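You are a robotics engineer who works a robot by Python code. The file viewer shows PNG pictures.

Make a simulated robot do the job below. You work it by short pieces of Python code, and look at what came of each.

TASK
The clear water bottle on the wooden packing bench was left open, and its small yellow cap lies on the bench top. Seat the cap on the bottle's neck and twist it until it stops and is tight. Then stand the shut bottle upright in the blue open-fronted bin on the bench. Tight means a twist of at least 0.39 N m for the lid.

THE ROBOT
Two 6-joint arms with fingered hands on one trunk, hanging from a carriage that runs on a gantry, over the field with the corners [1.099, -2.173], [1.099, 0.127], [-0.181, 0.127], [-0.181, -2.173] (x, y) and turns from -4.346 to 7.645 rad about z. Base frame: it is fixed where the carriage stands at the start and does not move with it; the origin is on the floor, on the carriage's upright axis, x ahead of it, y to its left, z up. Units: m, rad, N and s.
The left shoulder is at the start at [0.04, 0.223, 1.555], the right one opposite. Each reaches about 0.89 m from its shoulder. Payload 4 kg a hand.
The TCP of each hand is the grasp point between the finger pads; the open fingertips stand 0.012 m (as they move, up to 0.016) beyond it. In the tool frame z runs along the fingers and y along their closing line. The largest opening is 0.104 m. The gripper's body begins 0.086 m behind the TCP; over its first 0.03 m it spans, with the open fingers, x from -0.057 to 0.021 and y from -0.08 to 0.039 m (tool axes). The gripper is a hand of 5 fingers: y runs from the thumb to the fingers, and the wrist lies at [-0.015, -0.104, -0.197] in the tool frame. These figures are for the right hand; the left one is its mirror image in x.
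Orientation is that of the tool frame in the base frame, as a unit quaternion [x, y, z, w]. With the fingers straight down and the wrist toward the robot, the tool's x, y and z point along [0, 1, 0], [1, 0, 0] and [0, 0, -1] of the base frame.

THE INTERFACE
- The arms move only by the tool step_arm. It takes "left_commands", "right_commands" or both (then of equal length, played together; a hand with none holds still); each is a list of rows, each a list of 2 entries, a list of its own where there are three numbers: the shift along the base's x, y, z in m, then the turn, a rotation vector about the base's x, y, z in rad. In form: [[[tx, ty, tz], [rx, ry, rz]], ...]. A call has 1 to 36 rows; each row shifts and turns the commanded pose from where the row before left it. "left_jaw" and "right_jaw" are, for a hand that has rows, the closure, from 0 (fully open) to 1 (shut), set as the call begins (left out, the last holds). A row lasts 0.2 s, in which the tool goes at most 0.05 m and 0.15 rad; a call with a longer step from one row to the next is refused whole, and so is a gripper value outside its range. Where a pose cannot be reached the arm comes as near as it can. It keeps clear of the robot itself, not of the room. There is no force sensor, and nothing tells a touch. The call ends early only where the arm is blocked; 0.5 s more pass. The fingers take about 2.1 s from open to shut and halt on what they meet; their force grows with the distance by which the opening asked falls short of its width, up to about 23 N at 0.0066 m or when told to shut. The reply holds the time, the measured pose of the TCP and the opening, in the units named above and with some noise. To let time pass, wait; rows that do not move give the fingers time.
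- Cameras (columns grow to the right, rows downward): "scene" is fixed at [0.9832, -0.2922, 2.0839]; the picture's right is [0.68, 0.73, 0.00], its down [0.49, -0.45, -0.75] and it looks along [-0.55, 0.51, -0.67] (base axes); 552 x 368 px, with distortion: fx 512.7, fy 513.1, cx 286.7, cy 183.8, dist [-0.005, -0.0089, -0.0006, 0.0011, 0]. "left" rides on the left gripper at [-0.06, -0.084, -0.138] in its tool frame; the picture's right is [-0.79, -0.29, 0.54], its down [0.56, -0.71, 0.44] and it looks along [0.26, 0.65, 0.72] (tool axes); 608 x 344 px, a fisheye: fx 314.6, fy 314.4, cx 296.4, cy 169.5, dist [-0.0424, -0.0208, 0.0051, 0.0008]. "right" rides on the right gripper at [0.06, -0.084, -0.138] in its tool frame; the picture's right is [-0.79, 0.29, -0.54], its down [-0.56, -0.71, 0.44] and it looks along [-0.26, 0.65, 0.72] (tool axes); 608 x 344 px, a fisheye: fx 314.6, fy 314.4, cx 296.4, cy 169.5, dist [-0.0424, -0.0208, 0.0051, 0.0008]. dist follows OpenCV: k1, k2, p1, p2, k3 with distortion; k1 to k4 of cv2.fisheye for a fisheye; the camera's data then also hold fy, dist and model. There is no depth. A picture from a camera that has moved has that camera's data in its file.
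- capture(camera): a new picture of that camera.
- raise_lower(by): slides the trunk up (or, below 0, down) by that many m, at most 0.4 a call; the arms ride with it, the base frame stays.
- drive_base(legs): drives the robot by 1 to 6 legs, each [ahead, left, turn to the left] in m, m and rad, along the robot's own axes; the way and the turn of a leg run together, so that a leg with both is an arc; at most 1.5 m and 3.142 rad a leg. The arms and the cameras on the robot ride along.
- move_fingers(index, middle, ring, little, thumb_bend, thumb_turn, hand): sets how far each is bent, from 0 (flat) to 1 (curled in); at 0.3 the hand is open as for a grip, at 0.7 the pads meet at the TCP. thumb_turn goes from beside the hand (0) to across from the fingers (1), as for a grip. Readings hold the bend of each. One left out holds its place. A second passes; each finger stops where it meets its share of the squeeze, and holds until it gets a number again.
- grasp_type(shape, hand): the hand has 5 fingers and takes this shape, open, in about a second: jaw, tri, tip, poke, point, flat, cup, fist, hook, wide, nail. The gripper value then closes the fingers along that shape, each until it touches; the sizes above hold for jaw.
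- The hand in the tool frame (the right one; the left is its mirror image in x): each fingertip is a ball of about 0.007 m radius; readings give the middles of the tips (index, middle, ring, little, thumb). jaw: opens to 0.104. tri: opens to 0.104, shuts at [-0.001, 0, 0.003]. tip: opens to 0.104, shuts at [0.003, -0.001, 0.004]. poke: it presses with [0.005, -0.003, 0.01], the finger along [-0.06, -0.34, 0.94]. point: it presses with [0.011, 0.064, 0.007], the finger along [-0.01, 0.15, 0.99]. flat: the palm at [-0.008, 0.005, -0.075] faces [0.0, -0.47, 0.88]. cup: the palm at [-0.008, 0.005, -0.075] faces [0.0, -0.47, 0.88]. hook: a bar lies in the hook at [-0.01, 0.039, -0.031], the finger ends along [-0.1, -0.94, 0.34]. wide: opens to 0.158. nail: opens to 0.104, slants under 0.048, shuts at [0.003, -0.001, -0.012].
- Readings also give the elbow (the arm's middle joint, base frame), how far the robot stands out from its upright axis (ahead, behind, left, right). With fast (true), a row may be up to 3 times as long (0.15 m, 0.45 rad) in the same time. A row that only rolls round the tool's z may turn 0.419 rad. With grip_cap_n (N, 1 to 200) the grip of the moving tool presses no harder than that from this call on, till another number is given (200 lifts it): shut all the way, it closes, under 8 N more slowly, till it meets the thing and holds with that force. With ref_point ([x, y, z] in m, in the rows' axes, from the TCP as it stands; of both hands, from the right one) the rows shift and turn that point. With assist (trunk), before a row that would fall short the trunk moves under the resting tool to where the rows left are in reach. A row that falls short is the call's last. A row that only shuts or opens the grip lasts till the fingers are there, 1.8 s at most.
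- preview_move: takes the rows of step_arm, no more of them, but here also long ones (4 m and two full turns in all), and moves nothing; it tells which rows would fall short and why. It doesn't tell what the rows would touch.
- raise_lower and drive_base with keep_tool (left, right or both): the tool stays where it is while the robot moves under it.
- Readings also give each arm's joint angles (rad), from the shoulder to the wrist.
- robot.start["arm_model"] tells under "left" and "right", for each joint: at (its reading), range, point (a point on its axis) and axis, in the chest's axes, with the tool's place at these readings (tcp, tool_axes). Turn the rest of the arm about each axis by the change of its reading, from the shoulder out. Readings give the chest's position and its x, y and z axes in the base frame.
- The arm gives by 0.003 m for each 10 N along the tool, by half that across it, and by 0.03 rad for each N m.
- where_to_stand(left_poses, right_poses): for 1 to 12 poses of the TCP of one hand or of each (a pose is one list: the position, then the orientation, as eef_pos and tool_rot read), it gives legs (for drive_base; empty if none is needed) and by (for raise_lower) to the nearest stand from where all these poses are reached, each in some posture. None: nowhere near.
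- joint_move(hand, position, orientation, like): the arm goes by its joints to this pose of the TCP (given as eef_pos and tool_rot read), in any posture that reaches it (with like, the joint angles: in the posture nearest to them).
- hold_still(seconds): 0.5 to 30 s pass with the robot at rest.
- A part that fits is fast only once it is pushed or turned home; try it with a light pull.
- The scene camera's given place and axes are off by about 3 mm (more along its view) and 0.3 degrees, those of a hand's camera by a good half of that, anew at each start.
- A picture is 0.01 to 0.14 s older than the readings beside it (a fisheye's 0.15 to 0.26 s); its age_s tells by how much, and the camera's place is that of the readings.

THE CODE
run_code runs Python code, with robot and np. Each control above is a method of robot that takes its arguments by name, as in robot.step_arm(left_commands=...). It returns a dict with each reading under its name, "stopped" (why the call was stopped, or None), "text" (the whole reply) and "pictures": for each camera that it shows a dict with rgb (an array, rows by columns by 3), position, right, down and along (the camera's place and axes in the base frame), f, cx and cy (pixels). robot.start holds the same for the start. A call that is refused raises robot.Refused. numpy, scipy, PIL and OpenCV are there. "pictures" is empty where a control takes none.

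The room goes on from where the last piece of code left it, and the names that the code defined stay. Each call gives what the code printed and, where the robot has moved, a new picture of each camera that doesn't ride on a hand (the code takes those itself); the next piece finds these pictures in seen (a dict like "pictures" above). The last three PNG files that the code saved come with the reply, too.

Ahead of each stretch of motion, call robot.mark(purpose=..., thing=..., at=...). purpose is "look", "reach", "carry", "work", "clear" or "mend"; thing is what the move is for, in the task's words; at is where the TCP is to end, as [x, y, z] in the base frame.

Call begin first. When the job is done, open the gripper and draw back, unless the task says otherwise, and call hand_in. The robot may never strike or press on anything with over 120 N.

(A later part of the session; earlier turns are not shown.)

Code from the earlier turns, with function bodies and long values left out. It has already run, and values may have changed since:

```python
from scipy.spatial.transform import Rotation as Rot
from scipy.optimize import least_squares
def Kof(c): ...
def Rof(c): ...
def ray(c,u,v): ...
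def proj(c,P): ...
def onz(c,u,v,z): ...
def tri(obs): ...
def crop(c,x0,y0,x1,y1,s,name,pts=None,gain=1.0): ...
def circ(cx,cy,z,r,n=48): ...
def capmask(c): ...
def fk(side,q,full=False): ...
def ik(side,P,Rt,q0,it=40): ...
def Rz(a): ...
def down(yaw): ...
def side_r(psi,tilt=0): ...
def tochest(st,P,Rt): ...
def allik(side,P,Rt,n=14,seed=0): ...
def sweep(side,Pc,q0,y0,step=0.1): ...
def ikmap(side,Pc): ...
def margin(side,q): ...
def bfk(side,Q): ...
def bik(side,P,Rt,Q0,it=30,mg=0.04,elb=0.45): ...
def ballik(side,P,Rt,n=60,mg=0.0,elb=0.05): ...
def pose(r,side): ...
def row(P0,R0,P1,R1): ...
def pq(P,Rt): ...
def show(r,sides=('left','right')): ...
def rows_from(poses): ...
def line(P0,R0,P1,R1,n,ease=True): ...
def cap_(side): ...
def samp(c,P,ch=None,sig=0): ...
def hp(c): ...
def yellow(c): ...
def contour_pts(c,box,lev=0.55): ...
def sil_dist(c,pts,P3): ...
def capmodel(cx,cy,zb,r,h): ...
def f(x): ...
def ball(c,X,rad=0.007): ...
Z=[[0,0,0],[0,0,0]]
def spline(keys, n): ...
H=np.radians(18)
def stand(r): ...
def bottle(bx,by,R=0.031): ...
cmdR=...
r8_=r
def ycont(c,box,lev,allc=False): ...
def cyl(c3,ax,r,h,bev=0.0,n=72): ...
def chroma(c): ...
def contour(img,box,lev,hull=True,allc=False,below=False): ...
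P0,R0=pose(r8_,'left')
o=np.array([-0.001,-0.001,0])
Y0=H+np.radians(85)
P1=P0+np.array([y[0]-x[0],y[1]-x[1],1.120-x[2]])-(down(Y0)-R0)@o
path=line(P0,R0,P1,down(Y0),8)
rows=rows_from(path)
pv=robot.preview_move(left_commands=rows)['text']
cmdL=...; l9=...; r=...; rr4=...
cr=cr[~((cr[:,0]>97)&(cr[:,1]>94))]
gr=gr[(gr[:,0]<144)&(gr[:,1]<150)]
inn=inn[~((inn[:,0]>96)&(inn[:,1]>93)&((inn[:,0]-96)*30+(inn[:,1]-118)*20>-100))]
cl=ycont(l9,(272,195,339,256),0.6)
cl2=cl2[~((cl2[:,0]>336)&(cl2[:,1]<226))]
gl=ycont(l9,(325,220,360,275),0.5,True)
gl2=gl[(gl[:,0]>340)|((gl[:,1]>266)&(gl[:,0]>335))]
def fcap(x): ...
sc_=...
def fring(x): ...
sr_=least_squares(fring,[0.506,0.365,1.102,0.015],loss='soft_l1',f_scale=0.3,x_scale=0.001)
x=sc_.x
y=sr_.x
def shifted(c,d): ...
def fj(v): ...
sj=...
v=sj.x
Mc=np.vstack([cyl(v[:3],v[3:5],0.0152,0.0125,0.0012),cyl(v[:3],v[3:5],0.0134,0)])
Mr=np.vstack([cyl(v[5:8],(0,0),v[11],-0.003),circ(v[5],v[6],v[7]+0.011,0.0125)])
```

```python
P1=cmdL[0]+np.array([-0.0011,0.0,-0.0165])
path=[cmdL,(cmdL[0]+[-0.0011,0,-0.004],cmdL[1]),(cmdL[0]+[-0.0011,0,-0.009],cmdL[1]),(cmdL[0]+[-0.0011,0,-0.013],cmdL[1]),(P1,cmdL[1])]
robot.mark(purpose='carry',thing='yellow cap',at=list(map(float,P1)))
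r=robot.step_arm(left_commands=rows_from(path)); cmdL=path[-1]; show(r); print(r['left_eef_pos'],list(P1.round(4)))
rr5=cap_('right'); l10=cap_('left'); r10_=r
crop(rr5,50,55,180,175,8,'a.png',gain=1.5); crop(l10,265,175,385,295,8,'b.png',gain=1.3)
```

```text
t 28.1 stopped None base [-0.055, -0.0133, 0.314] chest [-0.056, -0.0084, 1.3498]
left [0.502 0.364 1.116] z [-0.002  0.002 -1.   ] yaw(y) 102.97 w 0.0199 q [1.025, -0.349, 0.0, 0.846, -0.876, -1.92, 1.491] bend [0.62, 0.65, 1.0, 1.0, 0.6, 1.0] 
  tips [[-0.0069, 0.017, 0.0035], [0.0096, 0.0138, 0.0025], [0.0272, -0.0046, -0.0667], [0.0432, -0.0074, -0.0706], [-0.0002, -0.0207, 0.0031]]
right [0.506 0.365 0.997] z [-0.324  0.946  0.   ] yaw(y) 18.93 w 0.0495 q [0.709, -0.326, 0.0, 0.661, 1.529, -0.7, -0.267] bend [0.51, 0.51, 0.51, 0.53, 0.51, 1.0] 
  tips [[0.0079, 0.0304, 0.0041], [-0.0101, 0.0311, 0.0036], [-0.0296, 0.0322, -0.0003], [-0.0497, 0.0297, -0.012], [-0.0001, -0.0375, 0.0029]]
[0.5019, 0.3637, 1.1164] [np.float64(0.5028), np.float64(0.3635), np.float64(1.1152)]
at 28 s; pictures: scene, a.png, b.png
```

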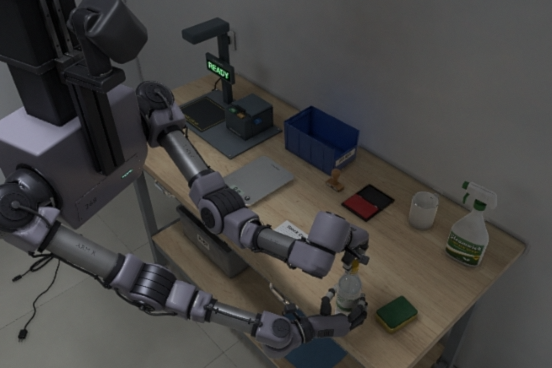

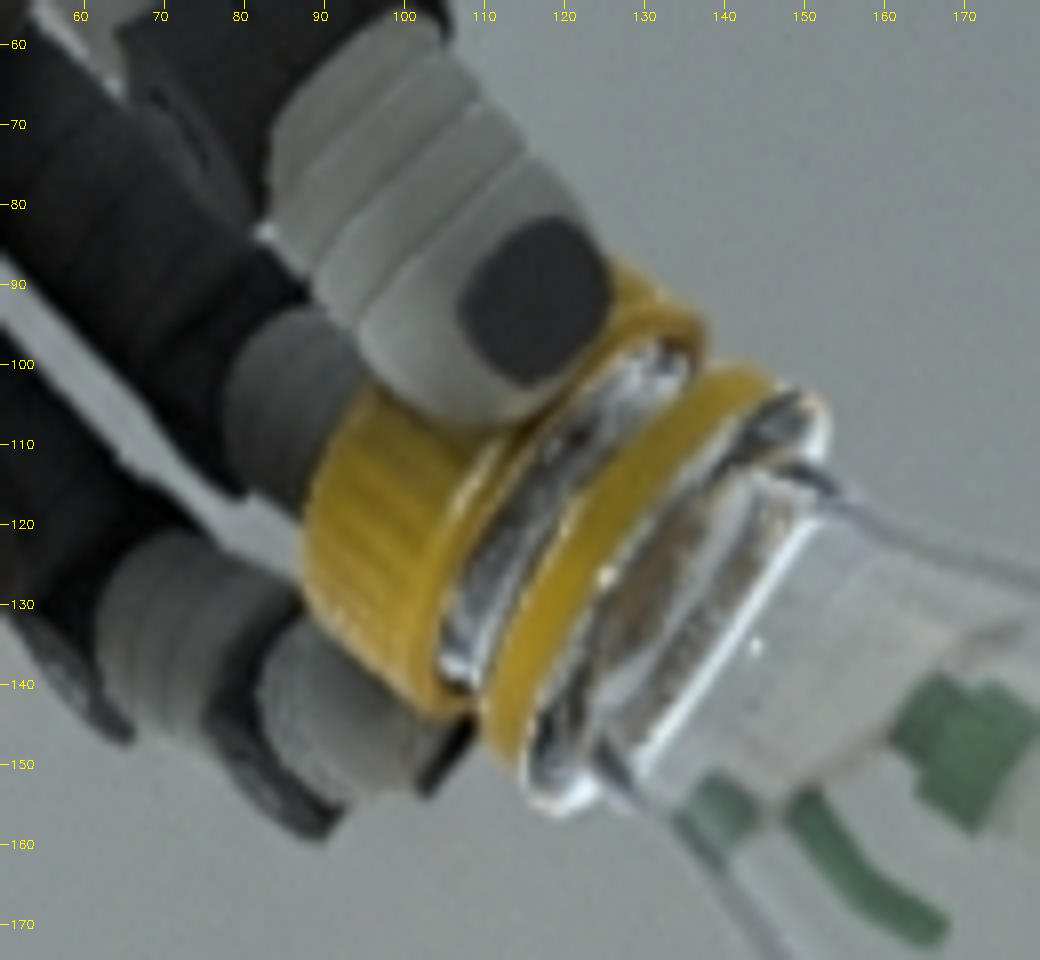

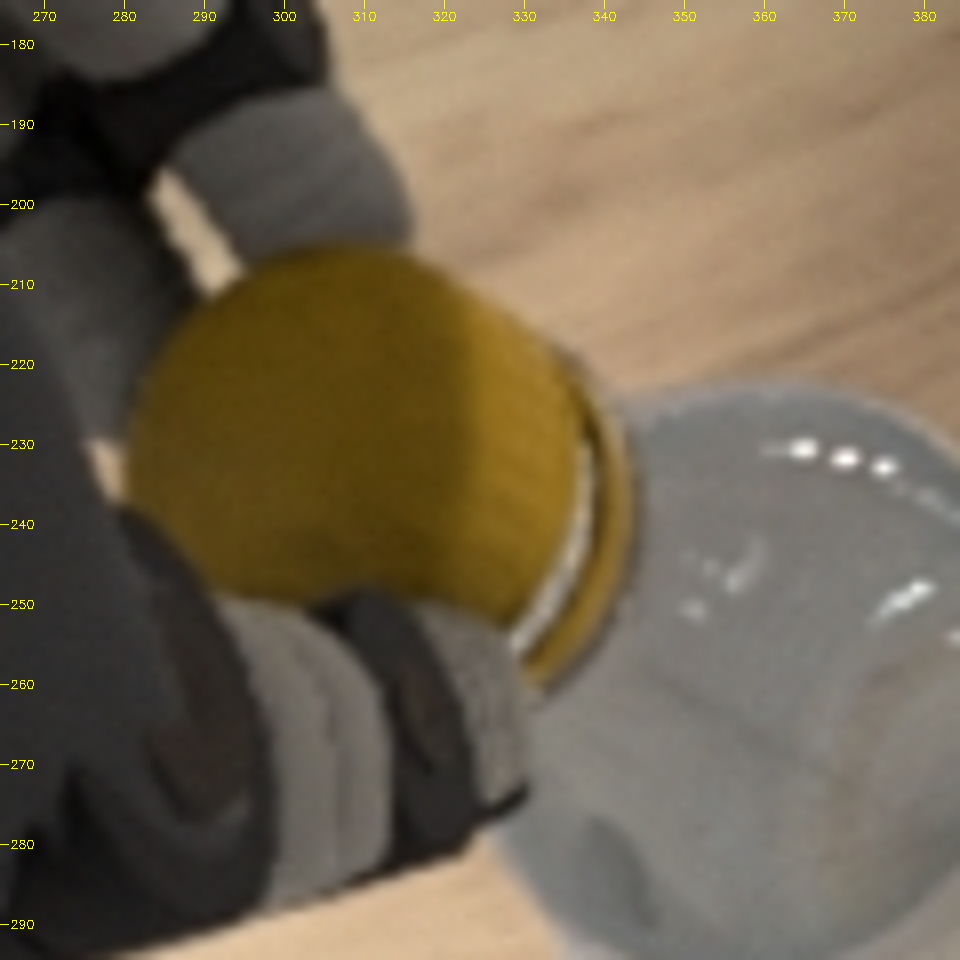

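```python
o=np.array([-0.0005,-0.001,0])
yawL=Y0
AX=(cmdL[0]+cmdL[1]@o)[:2]+np.array([-0.0003,0.0002])
def twist_path(y1,z1,step=0.145,zfirst=0.0):
    n=int(np.ceil(abs(y1-yawL)/step)); out=[cmdL]; z0=cmdL[0][2]+zfirst
    for k in range(1,n+1):
        u=k/n; Rk=down(yawL+(y1-yawL)*u); out.append((np.r_[AX,z0+(z1-z0)*u]-Rk@o,Rk))
    return out
def look(tag):
    global rr,ll
    rr=cap_('right'); ll=cap_('left'); LOG[tag]=(rr,ll,r)
    crop(rr,50,55,180,175,8,'a.png',gain=1.5); crop(rr,0,0,608,344,2,'b.png',gain=1.4); crop(ll,230,150,480,344,4,'c.png',gain=1.3)
def err(r):
    P,Rt=pose(r,'left'); print('pos err mm',(P-cmdL[0])*1000,'rot err mrad',Rot.from_matrix(Rt@cmdL[1].T).as_rotvec()*1000)
    P,Rt=pose(r,'right'); print('R pos err mm',(P-cmdR[0])*1000,'rot err mrad',Rot.from_matrix(Rt@cmdR[1].T).as_rotvec()*1000)
LOG={}
robot.mark(purpose='work',thing='yellow cap',at=[float(AX[0]),float(AX[1]),1.113])
y1=Y0-np.radians(90)
path=twist_path(y1,cmdL[0][2]-0.0018,zfirst=-0.001)
r=robot.step_arm(left_commands=rows_from(path)); cmdL=path[-1]; yawL=y1; show(r); err(r); look('t90')
```

```text
t 30.9 stopped None base [-0.0549, -0.0133, 0.314] chest [-0.0559, -0.0085, 1.3497]
left [0.507 0.364 1.117] z [ 0.    0.01 -1.  ] yaw(y) 13.23 w 0.02 q [0.768, -0.218, 0.0, 1.541, -0.171, -1.66, -0.061] bend [0.62, 0.65, 1.0, 1.0, 0.6, 1.0] 
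  tips [[-0.0069, 0.017, 0.0035], [0.0096, 0.0138, 0.0025], [0.0272, -0.0046, -0.0667], [0.0432, -0.0074, -0.0706], [-0.0002, -0.0207, 0.0031]]
right [0.507 0.365 0.998] z [-0.324  0.946 -0.002] yaw(y) 18.93 w 0.0494 q [0.709, -0.326, 0.0, 0.661, 1.529, -0.698, -0.269] bend [0.52, 0.52, 0.51, 0.54, 0.51, 1.0] 
  tips [[0.0079, 0.0304, 0.0041], [-0.0101, 0.0311, 0.0036], [-0.029, 0.0332, -0.0002], [-0.0484, 0.0283, -0.0126], [-0.0001, -0.0375, 0.0029]]
pos err mm [2.491 0.58  3.496] rot err mrad [ 9.994 -0.284  4.103]
R pos err mm [-0.026  0.446  0.8  ] rot err mrad [-0.161 -5.096 -1.151]
at 31 s; pictures: scene, a.png, b.png, c.png
```

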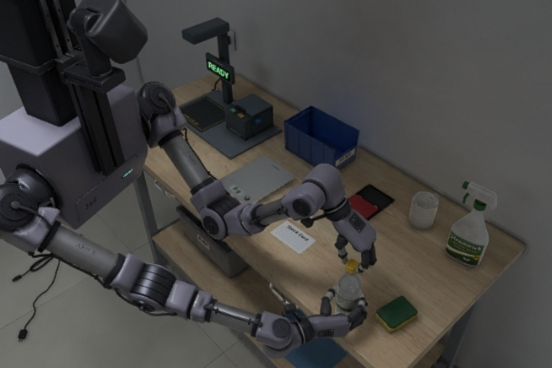

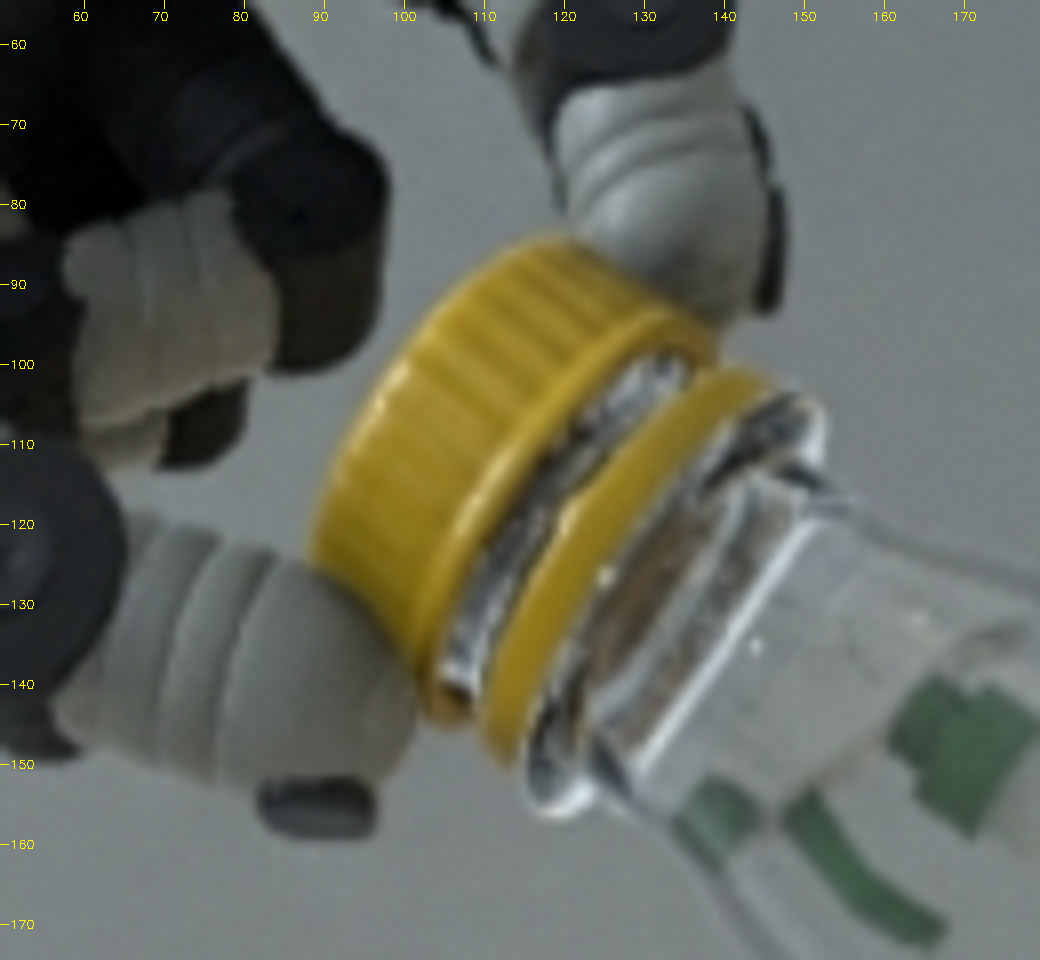

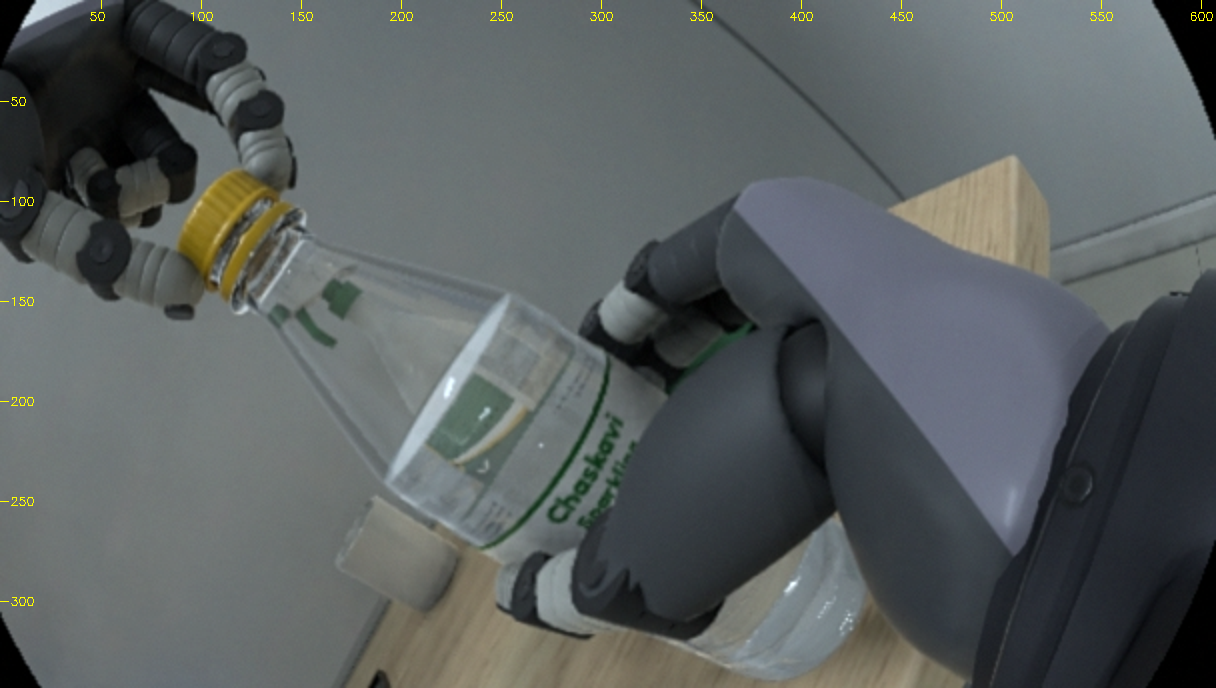

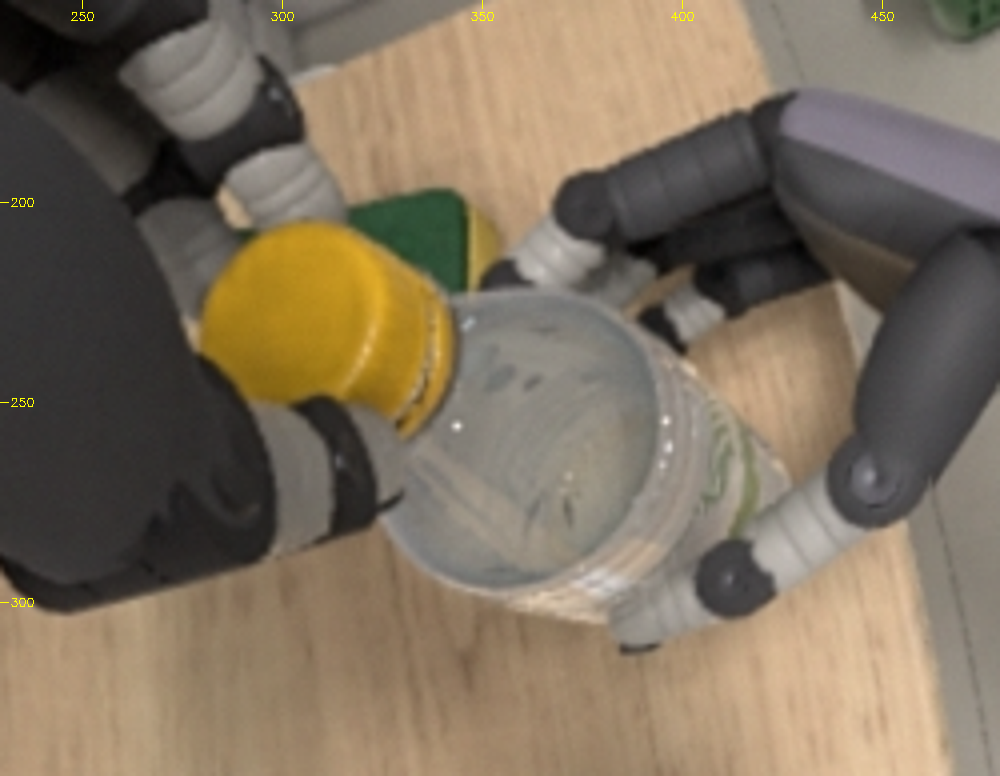

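```python
y1=H-np.radians(95)
path=twist_path(y1,cmdL[0][2]+0.0005,zfirst=0.0008)
rows=rows_from(path); pv=robot.preview_move(left_commands=rows)['text']; print(pv[:200])
if pv.startswith('every row'):
    r=robot.step_arm(left_commands=rows); cmdL=path[-1]; yawL=y1; show(r); err(r); look('t180')
```

```text
every row is in reach
left fingertips at the last pose, as now bent (base frame): [[0.501, 0.344, 1.109], [0.517, 0.35, 1.11], [0.529, 0.372, 1.18], [0.544, 0.378, 1.185], [0.5, 0.382, 1.11]]
t 33.6 stopped None base [-0.055, -0.0133, 0.314] chest [-0.056, -0.0086, 1.3497]
left [0.503 0.362 1.115] z [ 0.007 -0.007 -1.   ] yaw(y) -77.26 w 0.02 q [1.14, 0.021, 0.0, 0.909, 0.738, -2.004, -1.346] bend [0.62, 0.64, 1.0, 1.0, 0.59, 1.0] 
  tips [[-0.0069, 0.017, 0.0035], [0.0096, 0.0138, 0.0025], [0.0272, -0.0046, -0.0667], [0.0432, -0.0074, -0.0706], [-0.0002, -0.0207, 0.0031]]
right [0.507 0.365 0.998] z [-0.323  0.946  0.001] yaw(y) 18.87 w 0.0491 q [0.707, -0.328, 0.0, 0.665, 1.527, -0.698, -0.269] bend [0.52, 0.52, 0.51, 0.54, 0.52, 1.0] 
  tips [[0.0081, 0.03, 0.0045], [-0.0101, 0.0311, 0.0036], [-0.0292, 0.0322, 0.002], [-0.0484, 0.0283, -0.0126], [-0.0007, -0.0374, 0.0026]]
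pos err mm [-0.46   0.254  1.596] rot err mrad [-7.268 -6.866 -4.474]
R pos err mm [-0.526  0.446  0.8  ] rot err mrad [ 3.291 -7.556 -2.301]
at 34 s; pictures: scene, a.png, b.png, c.png
```

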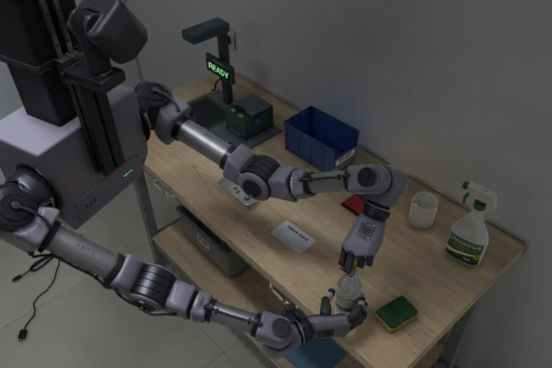

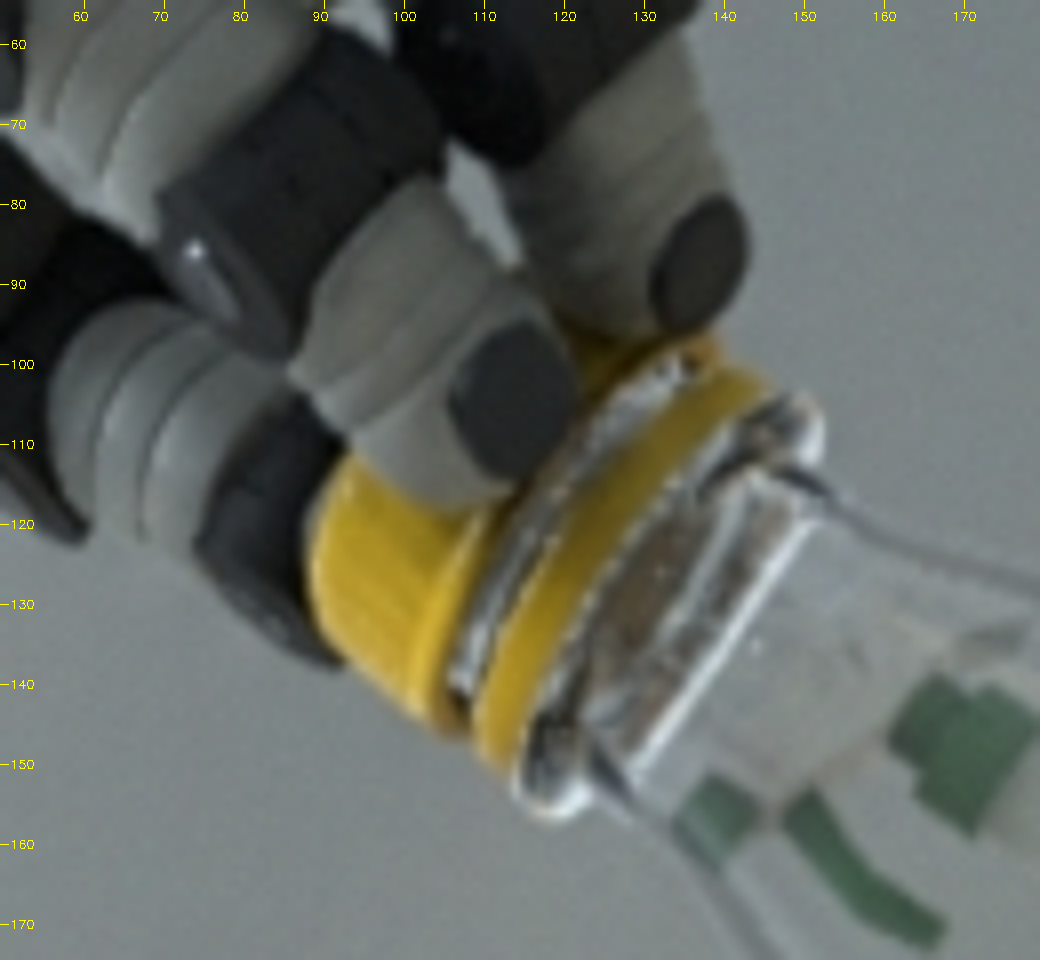

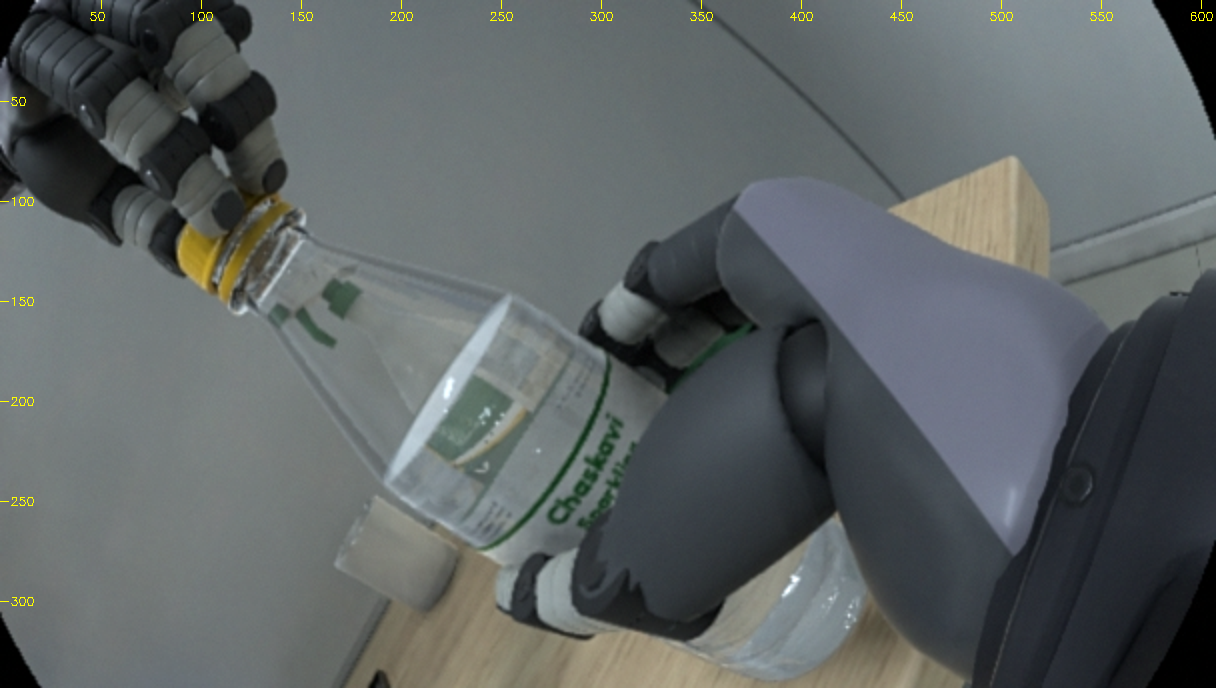

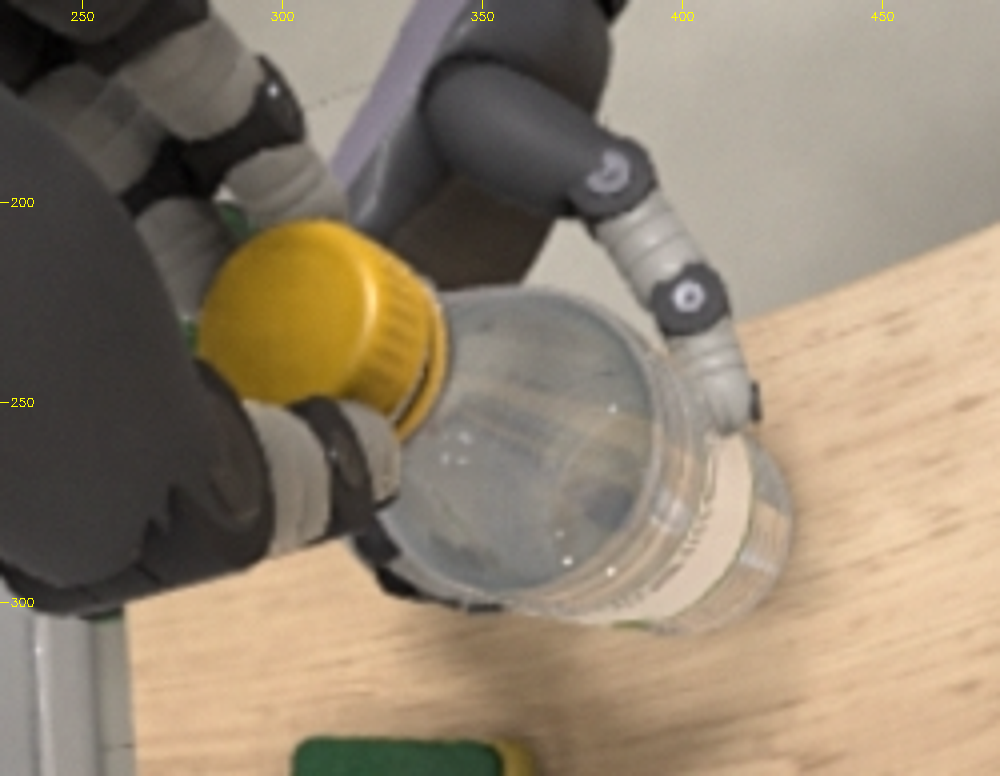

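```python
def rewind(y1,z):
    global r,cmdL,yawL
    r=robot.step_arm(left_commands=[Z],left_jaw=0.53); print('opened',r['t'],r['left_gripper_width'],r['left_eef_pos'])
    n=int(np.ceil(abs(y1-yawL)/0.27)); d=(y1-yawL)/n
    tgt=(np.r_[AX,z]-down(y1)@o,down(y1))
    rows=[[[0,0,0],[0,0,float(d)]]]*n+[[list(map(float,tgt[0]-cmdL[0])),[0,0,0]]]
    r=robot.step_arm(left_commands=rows); cmdL=tgt; yawL=y1; print('wound',r['t'],r['stopped']); err(r)
robot.mark(purpose='work',thing='yellow cap',at=[float(AX[0]),float(AX[1]),1.114])
rewind(Y0,1.1143); look('open1')
```

```text
opened 35.3 0.0494 [0.5043, 0.3612, 1.1147]
wound 38.4 None
pos err mm [1.365 0.03  0.5  ] rot err mrad [ 1.986  0.226 -0.501]
R pos err mm [-1.126  1.246 -0.4  ] rot err mrad [ 1.811 -4.765  0.821]
at 38 s; pictures: scene, a.png, b.png, c.png
```

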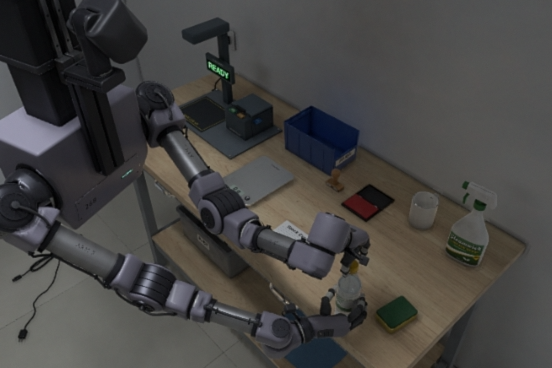

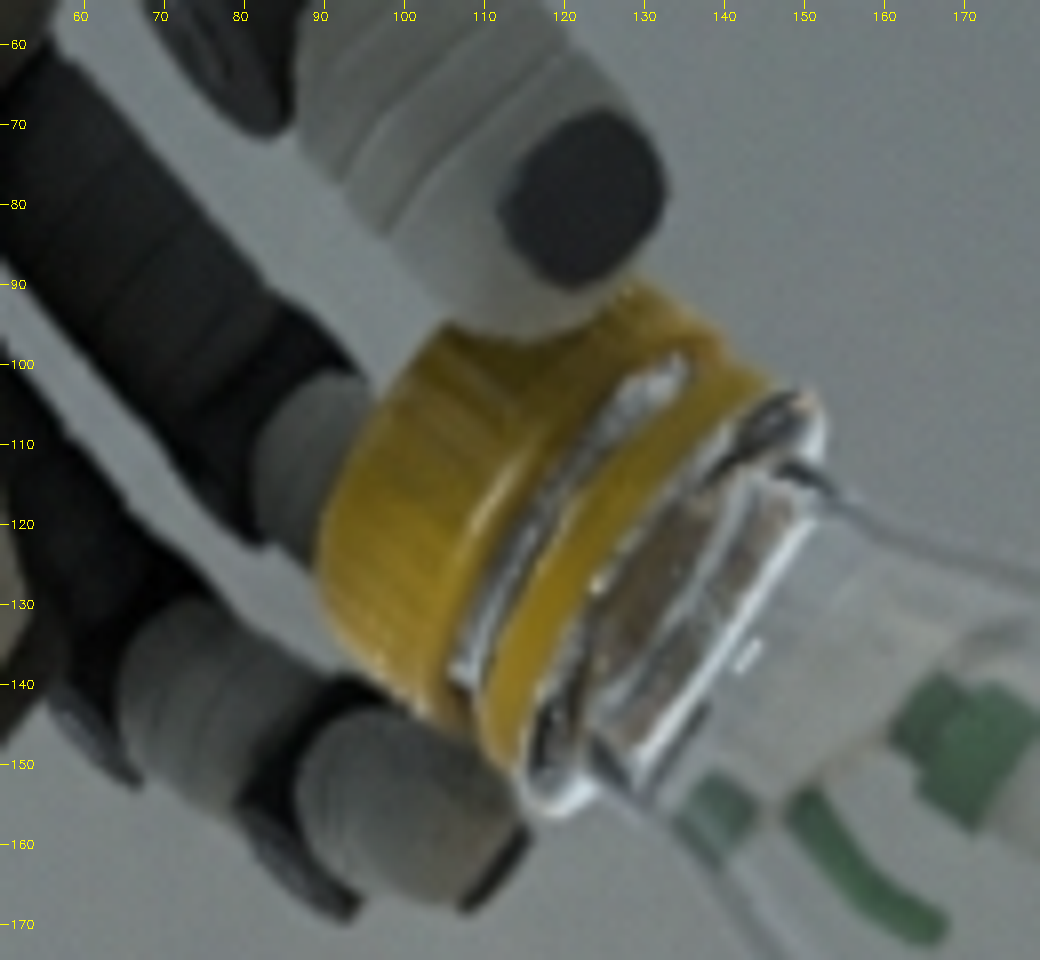

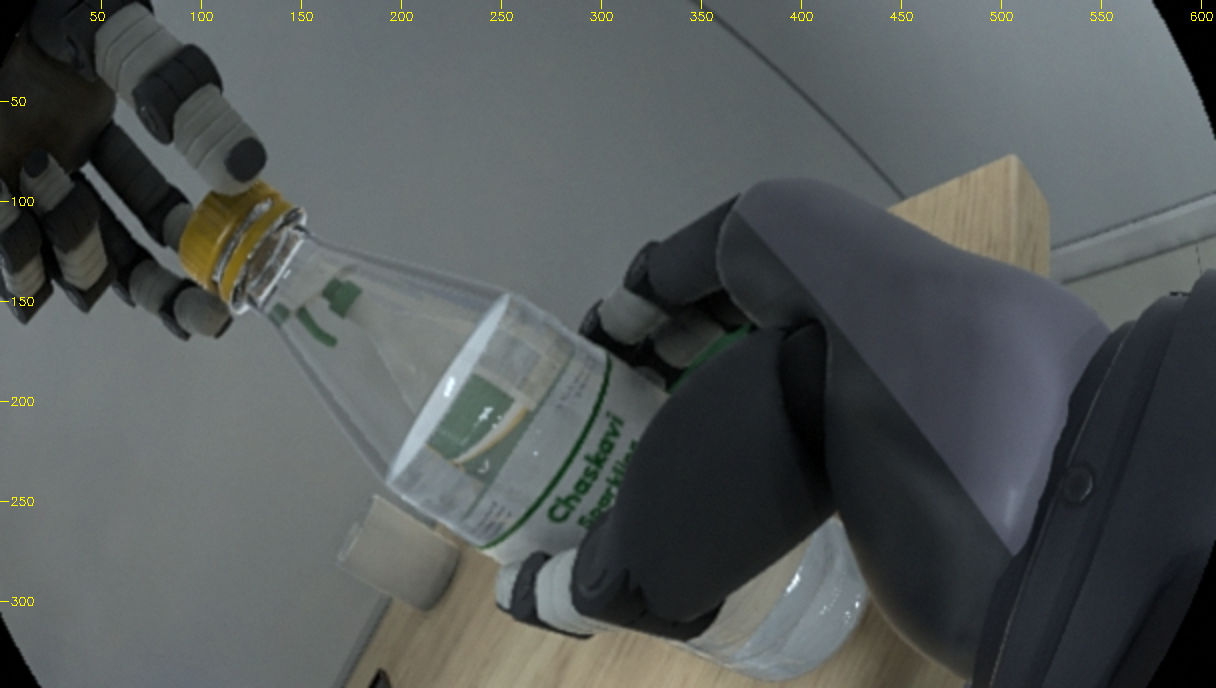

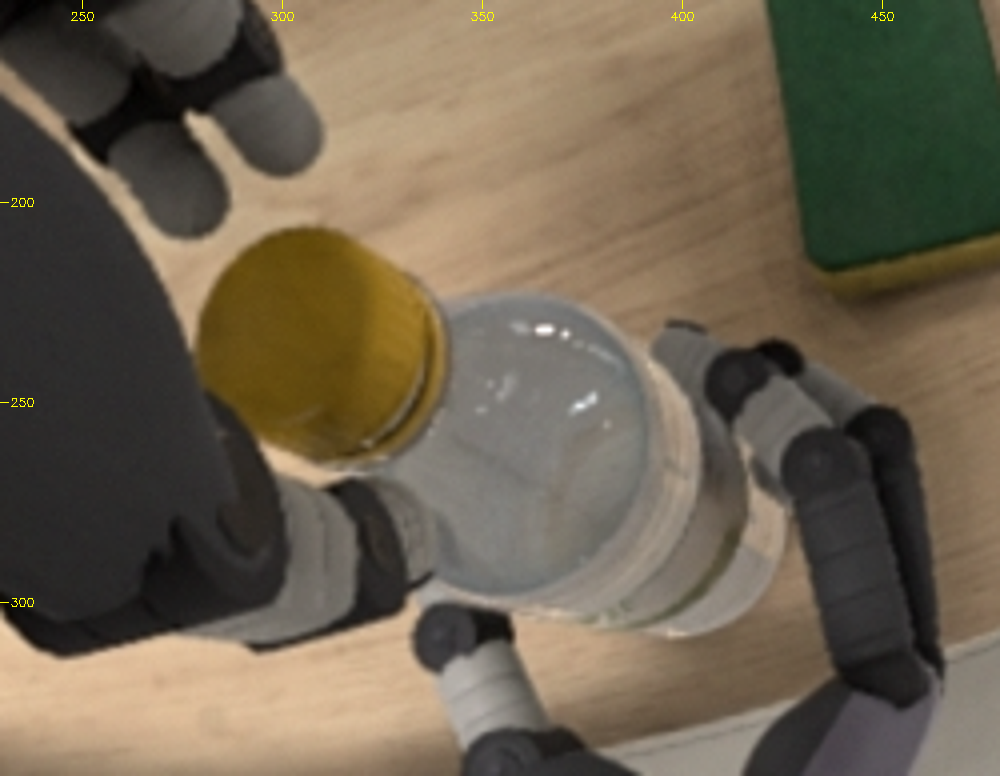

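```python
r=robot.step_arm(left_commands=[Z],left_jaw=1.0); show(r,['left']); err(r)
y1=Y0-np.radians(90)
path=twist_path(y1,cmdL[0][2]-0.0009)
r=robot.step_arm(left_commands=rows_from(path)); cmdL=path[-1]; yawL=y1; show(r); err(r); look('t270')
```

```text
t 40.3 stopped None base [-0.0549, -0.0133, 0.314] chest [-0.0562, -0.0087, 1.3497]
left [0.504 0.363 1.114] z [-0.     0.002 -1.   ] yaw(y) 102.74 w 0.0223 q [1.019, -0.349, 0.0, 0.846, -0.874, -1.913, 1.492] bend [0.62, 0.63, 0.98, 0.99, 0.59, 1.0] 
  tips [[-0.007, 0.0178, 0.0033], [0.01, 0.0157, 0.0029], [0.0261, -0.0074, -0.0607], [0.0419, -0.0096, -0.0649], [-0.0001, -0.0211, 0.0038]]
pos err mm [ 1.365 -0.27   0.1  ] rot err mrad [ 1.987  0.226 -4.474]
R pos err mm [-1.526  1.446 -0.4  ] rot err mrad [ 1.811 -4.765  0.821]
t 43.2 stopped None base [-0.0549, -0.0133, 0.314] chest [-0.0561, -0.0087, 1.3497]
left [0.504 0.363 1.113] z [-0.001  0.006 -1.   ] yaw(y) 13.49 w 0.0199 q [0.763, -0.218, 0.0, 1.539, -0.175, -1.656, -0.056] bend [0.61, 0.66, 1.0, 1.0, 0.6, 1.0] 
  tips [[-0.0071, 0.0193, 0.004], [0.0099, 0.0138, 0.003], [0.0268, -0.0057, -0.0655], [0.0434, -0.0068, -0.07], [-0.0017, -0.0201, 0.003]]
right [0.507 0.365 0.997] z [-0.32   0.948  0.003] yaw(y) 18.64 w 0.0485 q [0.703, -0.328, 0.0, 0.672, 1.527, -0.693, -0.267] bend [0.52, 0.52, 0.51, 0.54, 0.52, 0.99] 
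  tips [[0.0081, 0.03, 0.0045], [-0.0098, 0.0295, 0.0036], [-0.0287, 0.0326, 0.0], [-0.0484, 0.0283, -0.0126], [0.0, -0.0378, 0.0023]]
pos err mm [-0.309 -0.12  -0.8  ] rot err mrad [5.622 0.641 8.482]
R pos err mm [-0.326  0.046  0.2  ] rot err mrad [ 4.934 -5.256 -6.246]
at 43 s; pictures: scene, a.png, b.png, c.png
```

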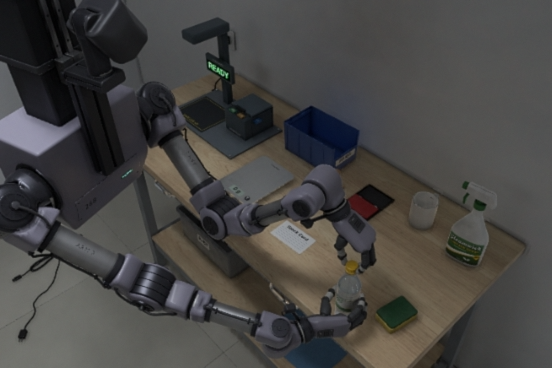

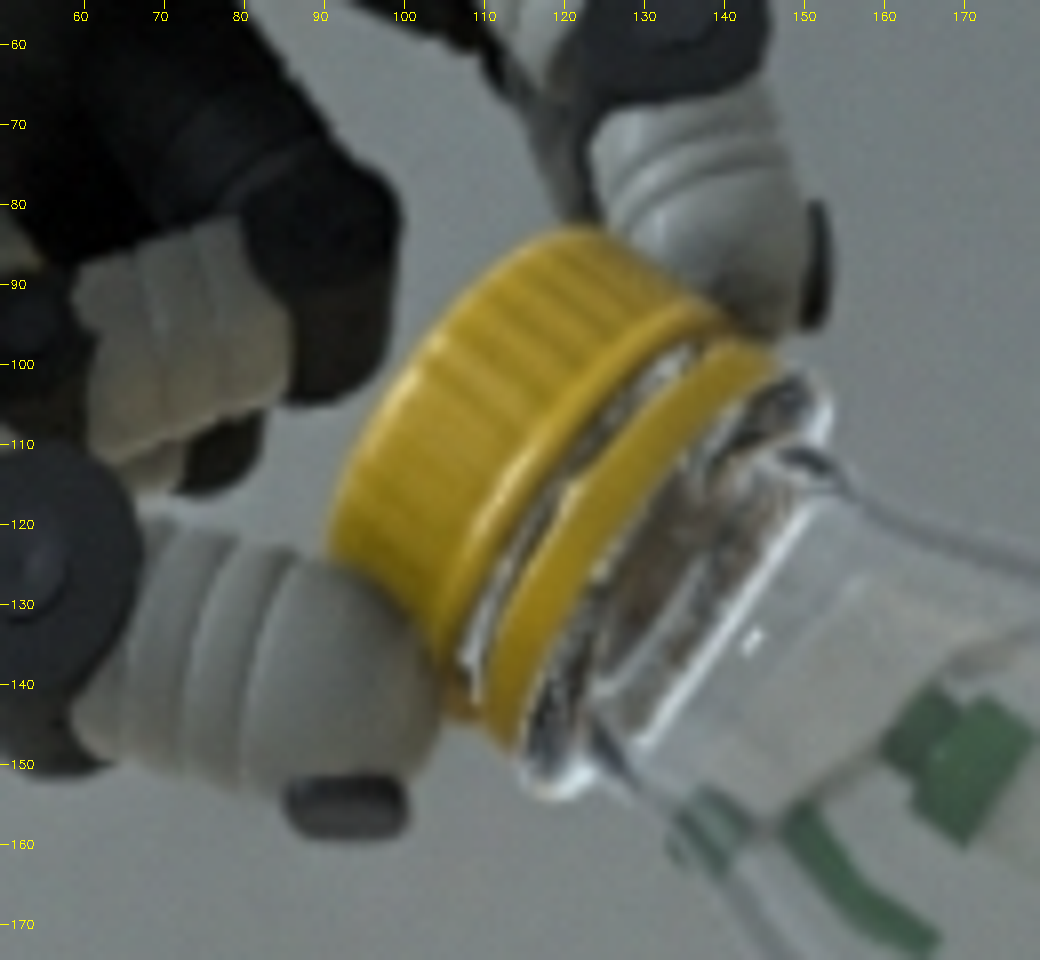

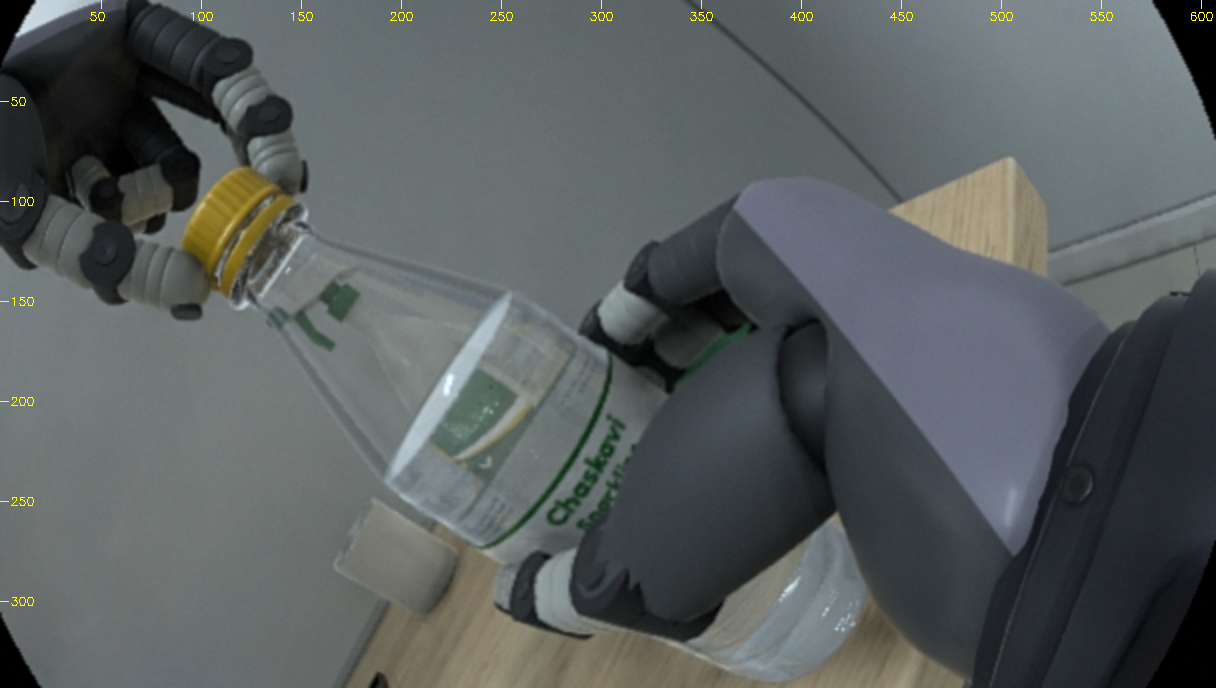

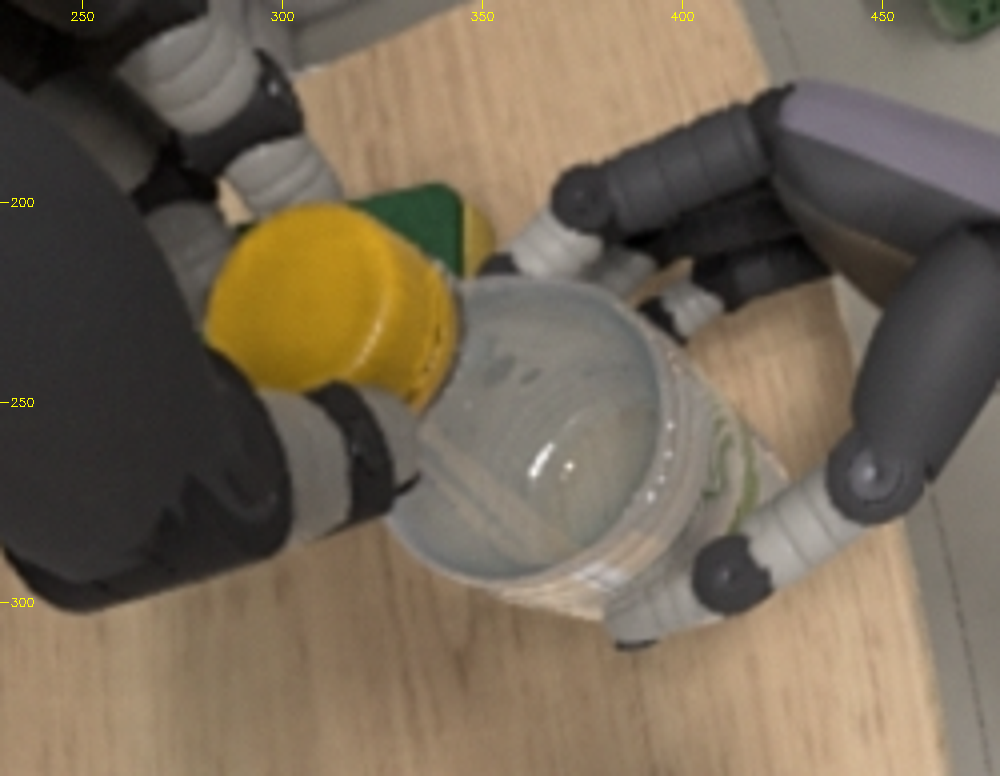

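```python
y1=yawL-np.radians(45)
path=twist_path(y1,cmdL[0][2]-0.0006)
r=robot.step_arm(left_commands=rows_from(path)); cmdL=path[-1]; yawL=y1; show(r); err(r); look('t315')
```

```text
t 44.9 stopped None base [-0.055, -0.0133, 0.314] chest [-0.0564, -0.0086, 1.3497]
left [0.506 0.363 1.114] z [ 0.009  0.005 -1.   ] yaw(y) -31.95 w 0.004 q [0.869, -0.024, 0.0, 1.428, 0.469, -1.805, -0.634] bend [0.71, 0.71, 1.0, 1.0, 0.7, 1.0] 
  tips [[-0.0061, 0.0037, 0.0018], [0.0098, 0.0054, 0.0015], [0.0268, -0.0057, -0.0655], [0.0434, -0.0068, -0.07], [0.0013, 0.0034, -0.0036]]
right [0.503 0.365 0.999] z [-0.329  0.944  0.002] yaw(y) 19.23 w 0.0496 q [0.698, -0.332, 0.0, 0.679, 1.527, -0.703, -0.274] bend [0.56, 0.55, 0.53, 0.54, 0.49, 1.0] 
  tips [[0.007, 0.0252, 0.0044], [-0.0103, 0.0273, 0.0031], [-0.0284, 0.0298, 0.0001], [-0.0484, 0.0283, -0.0126], [-0.0014, -0.0419, 0.0023]]
pos err mm [ 1.639 -0.102  0.9  ] rot err mrad [ 4.85  -8.75   0.934]
R pos err mm [-3.826  0.946  1.8  ] rot err mrad [  6.255 -13.147   3.945]
at 45 s; pictures: scene, a.png, b.png, c.png
```

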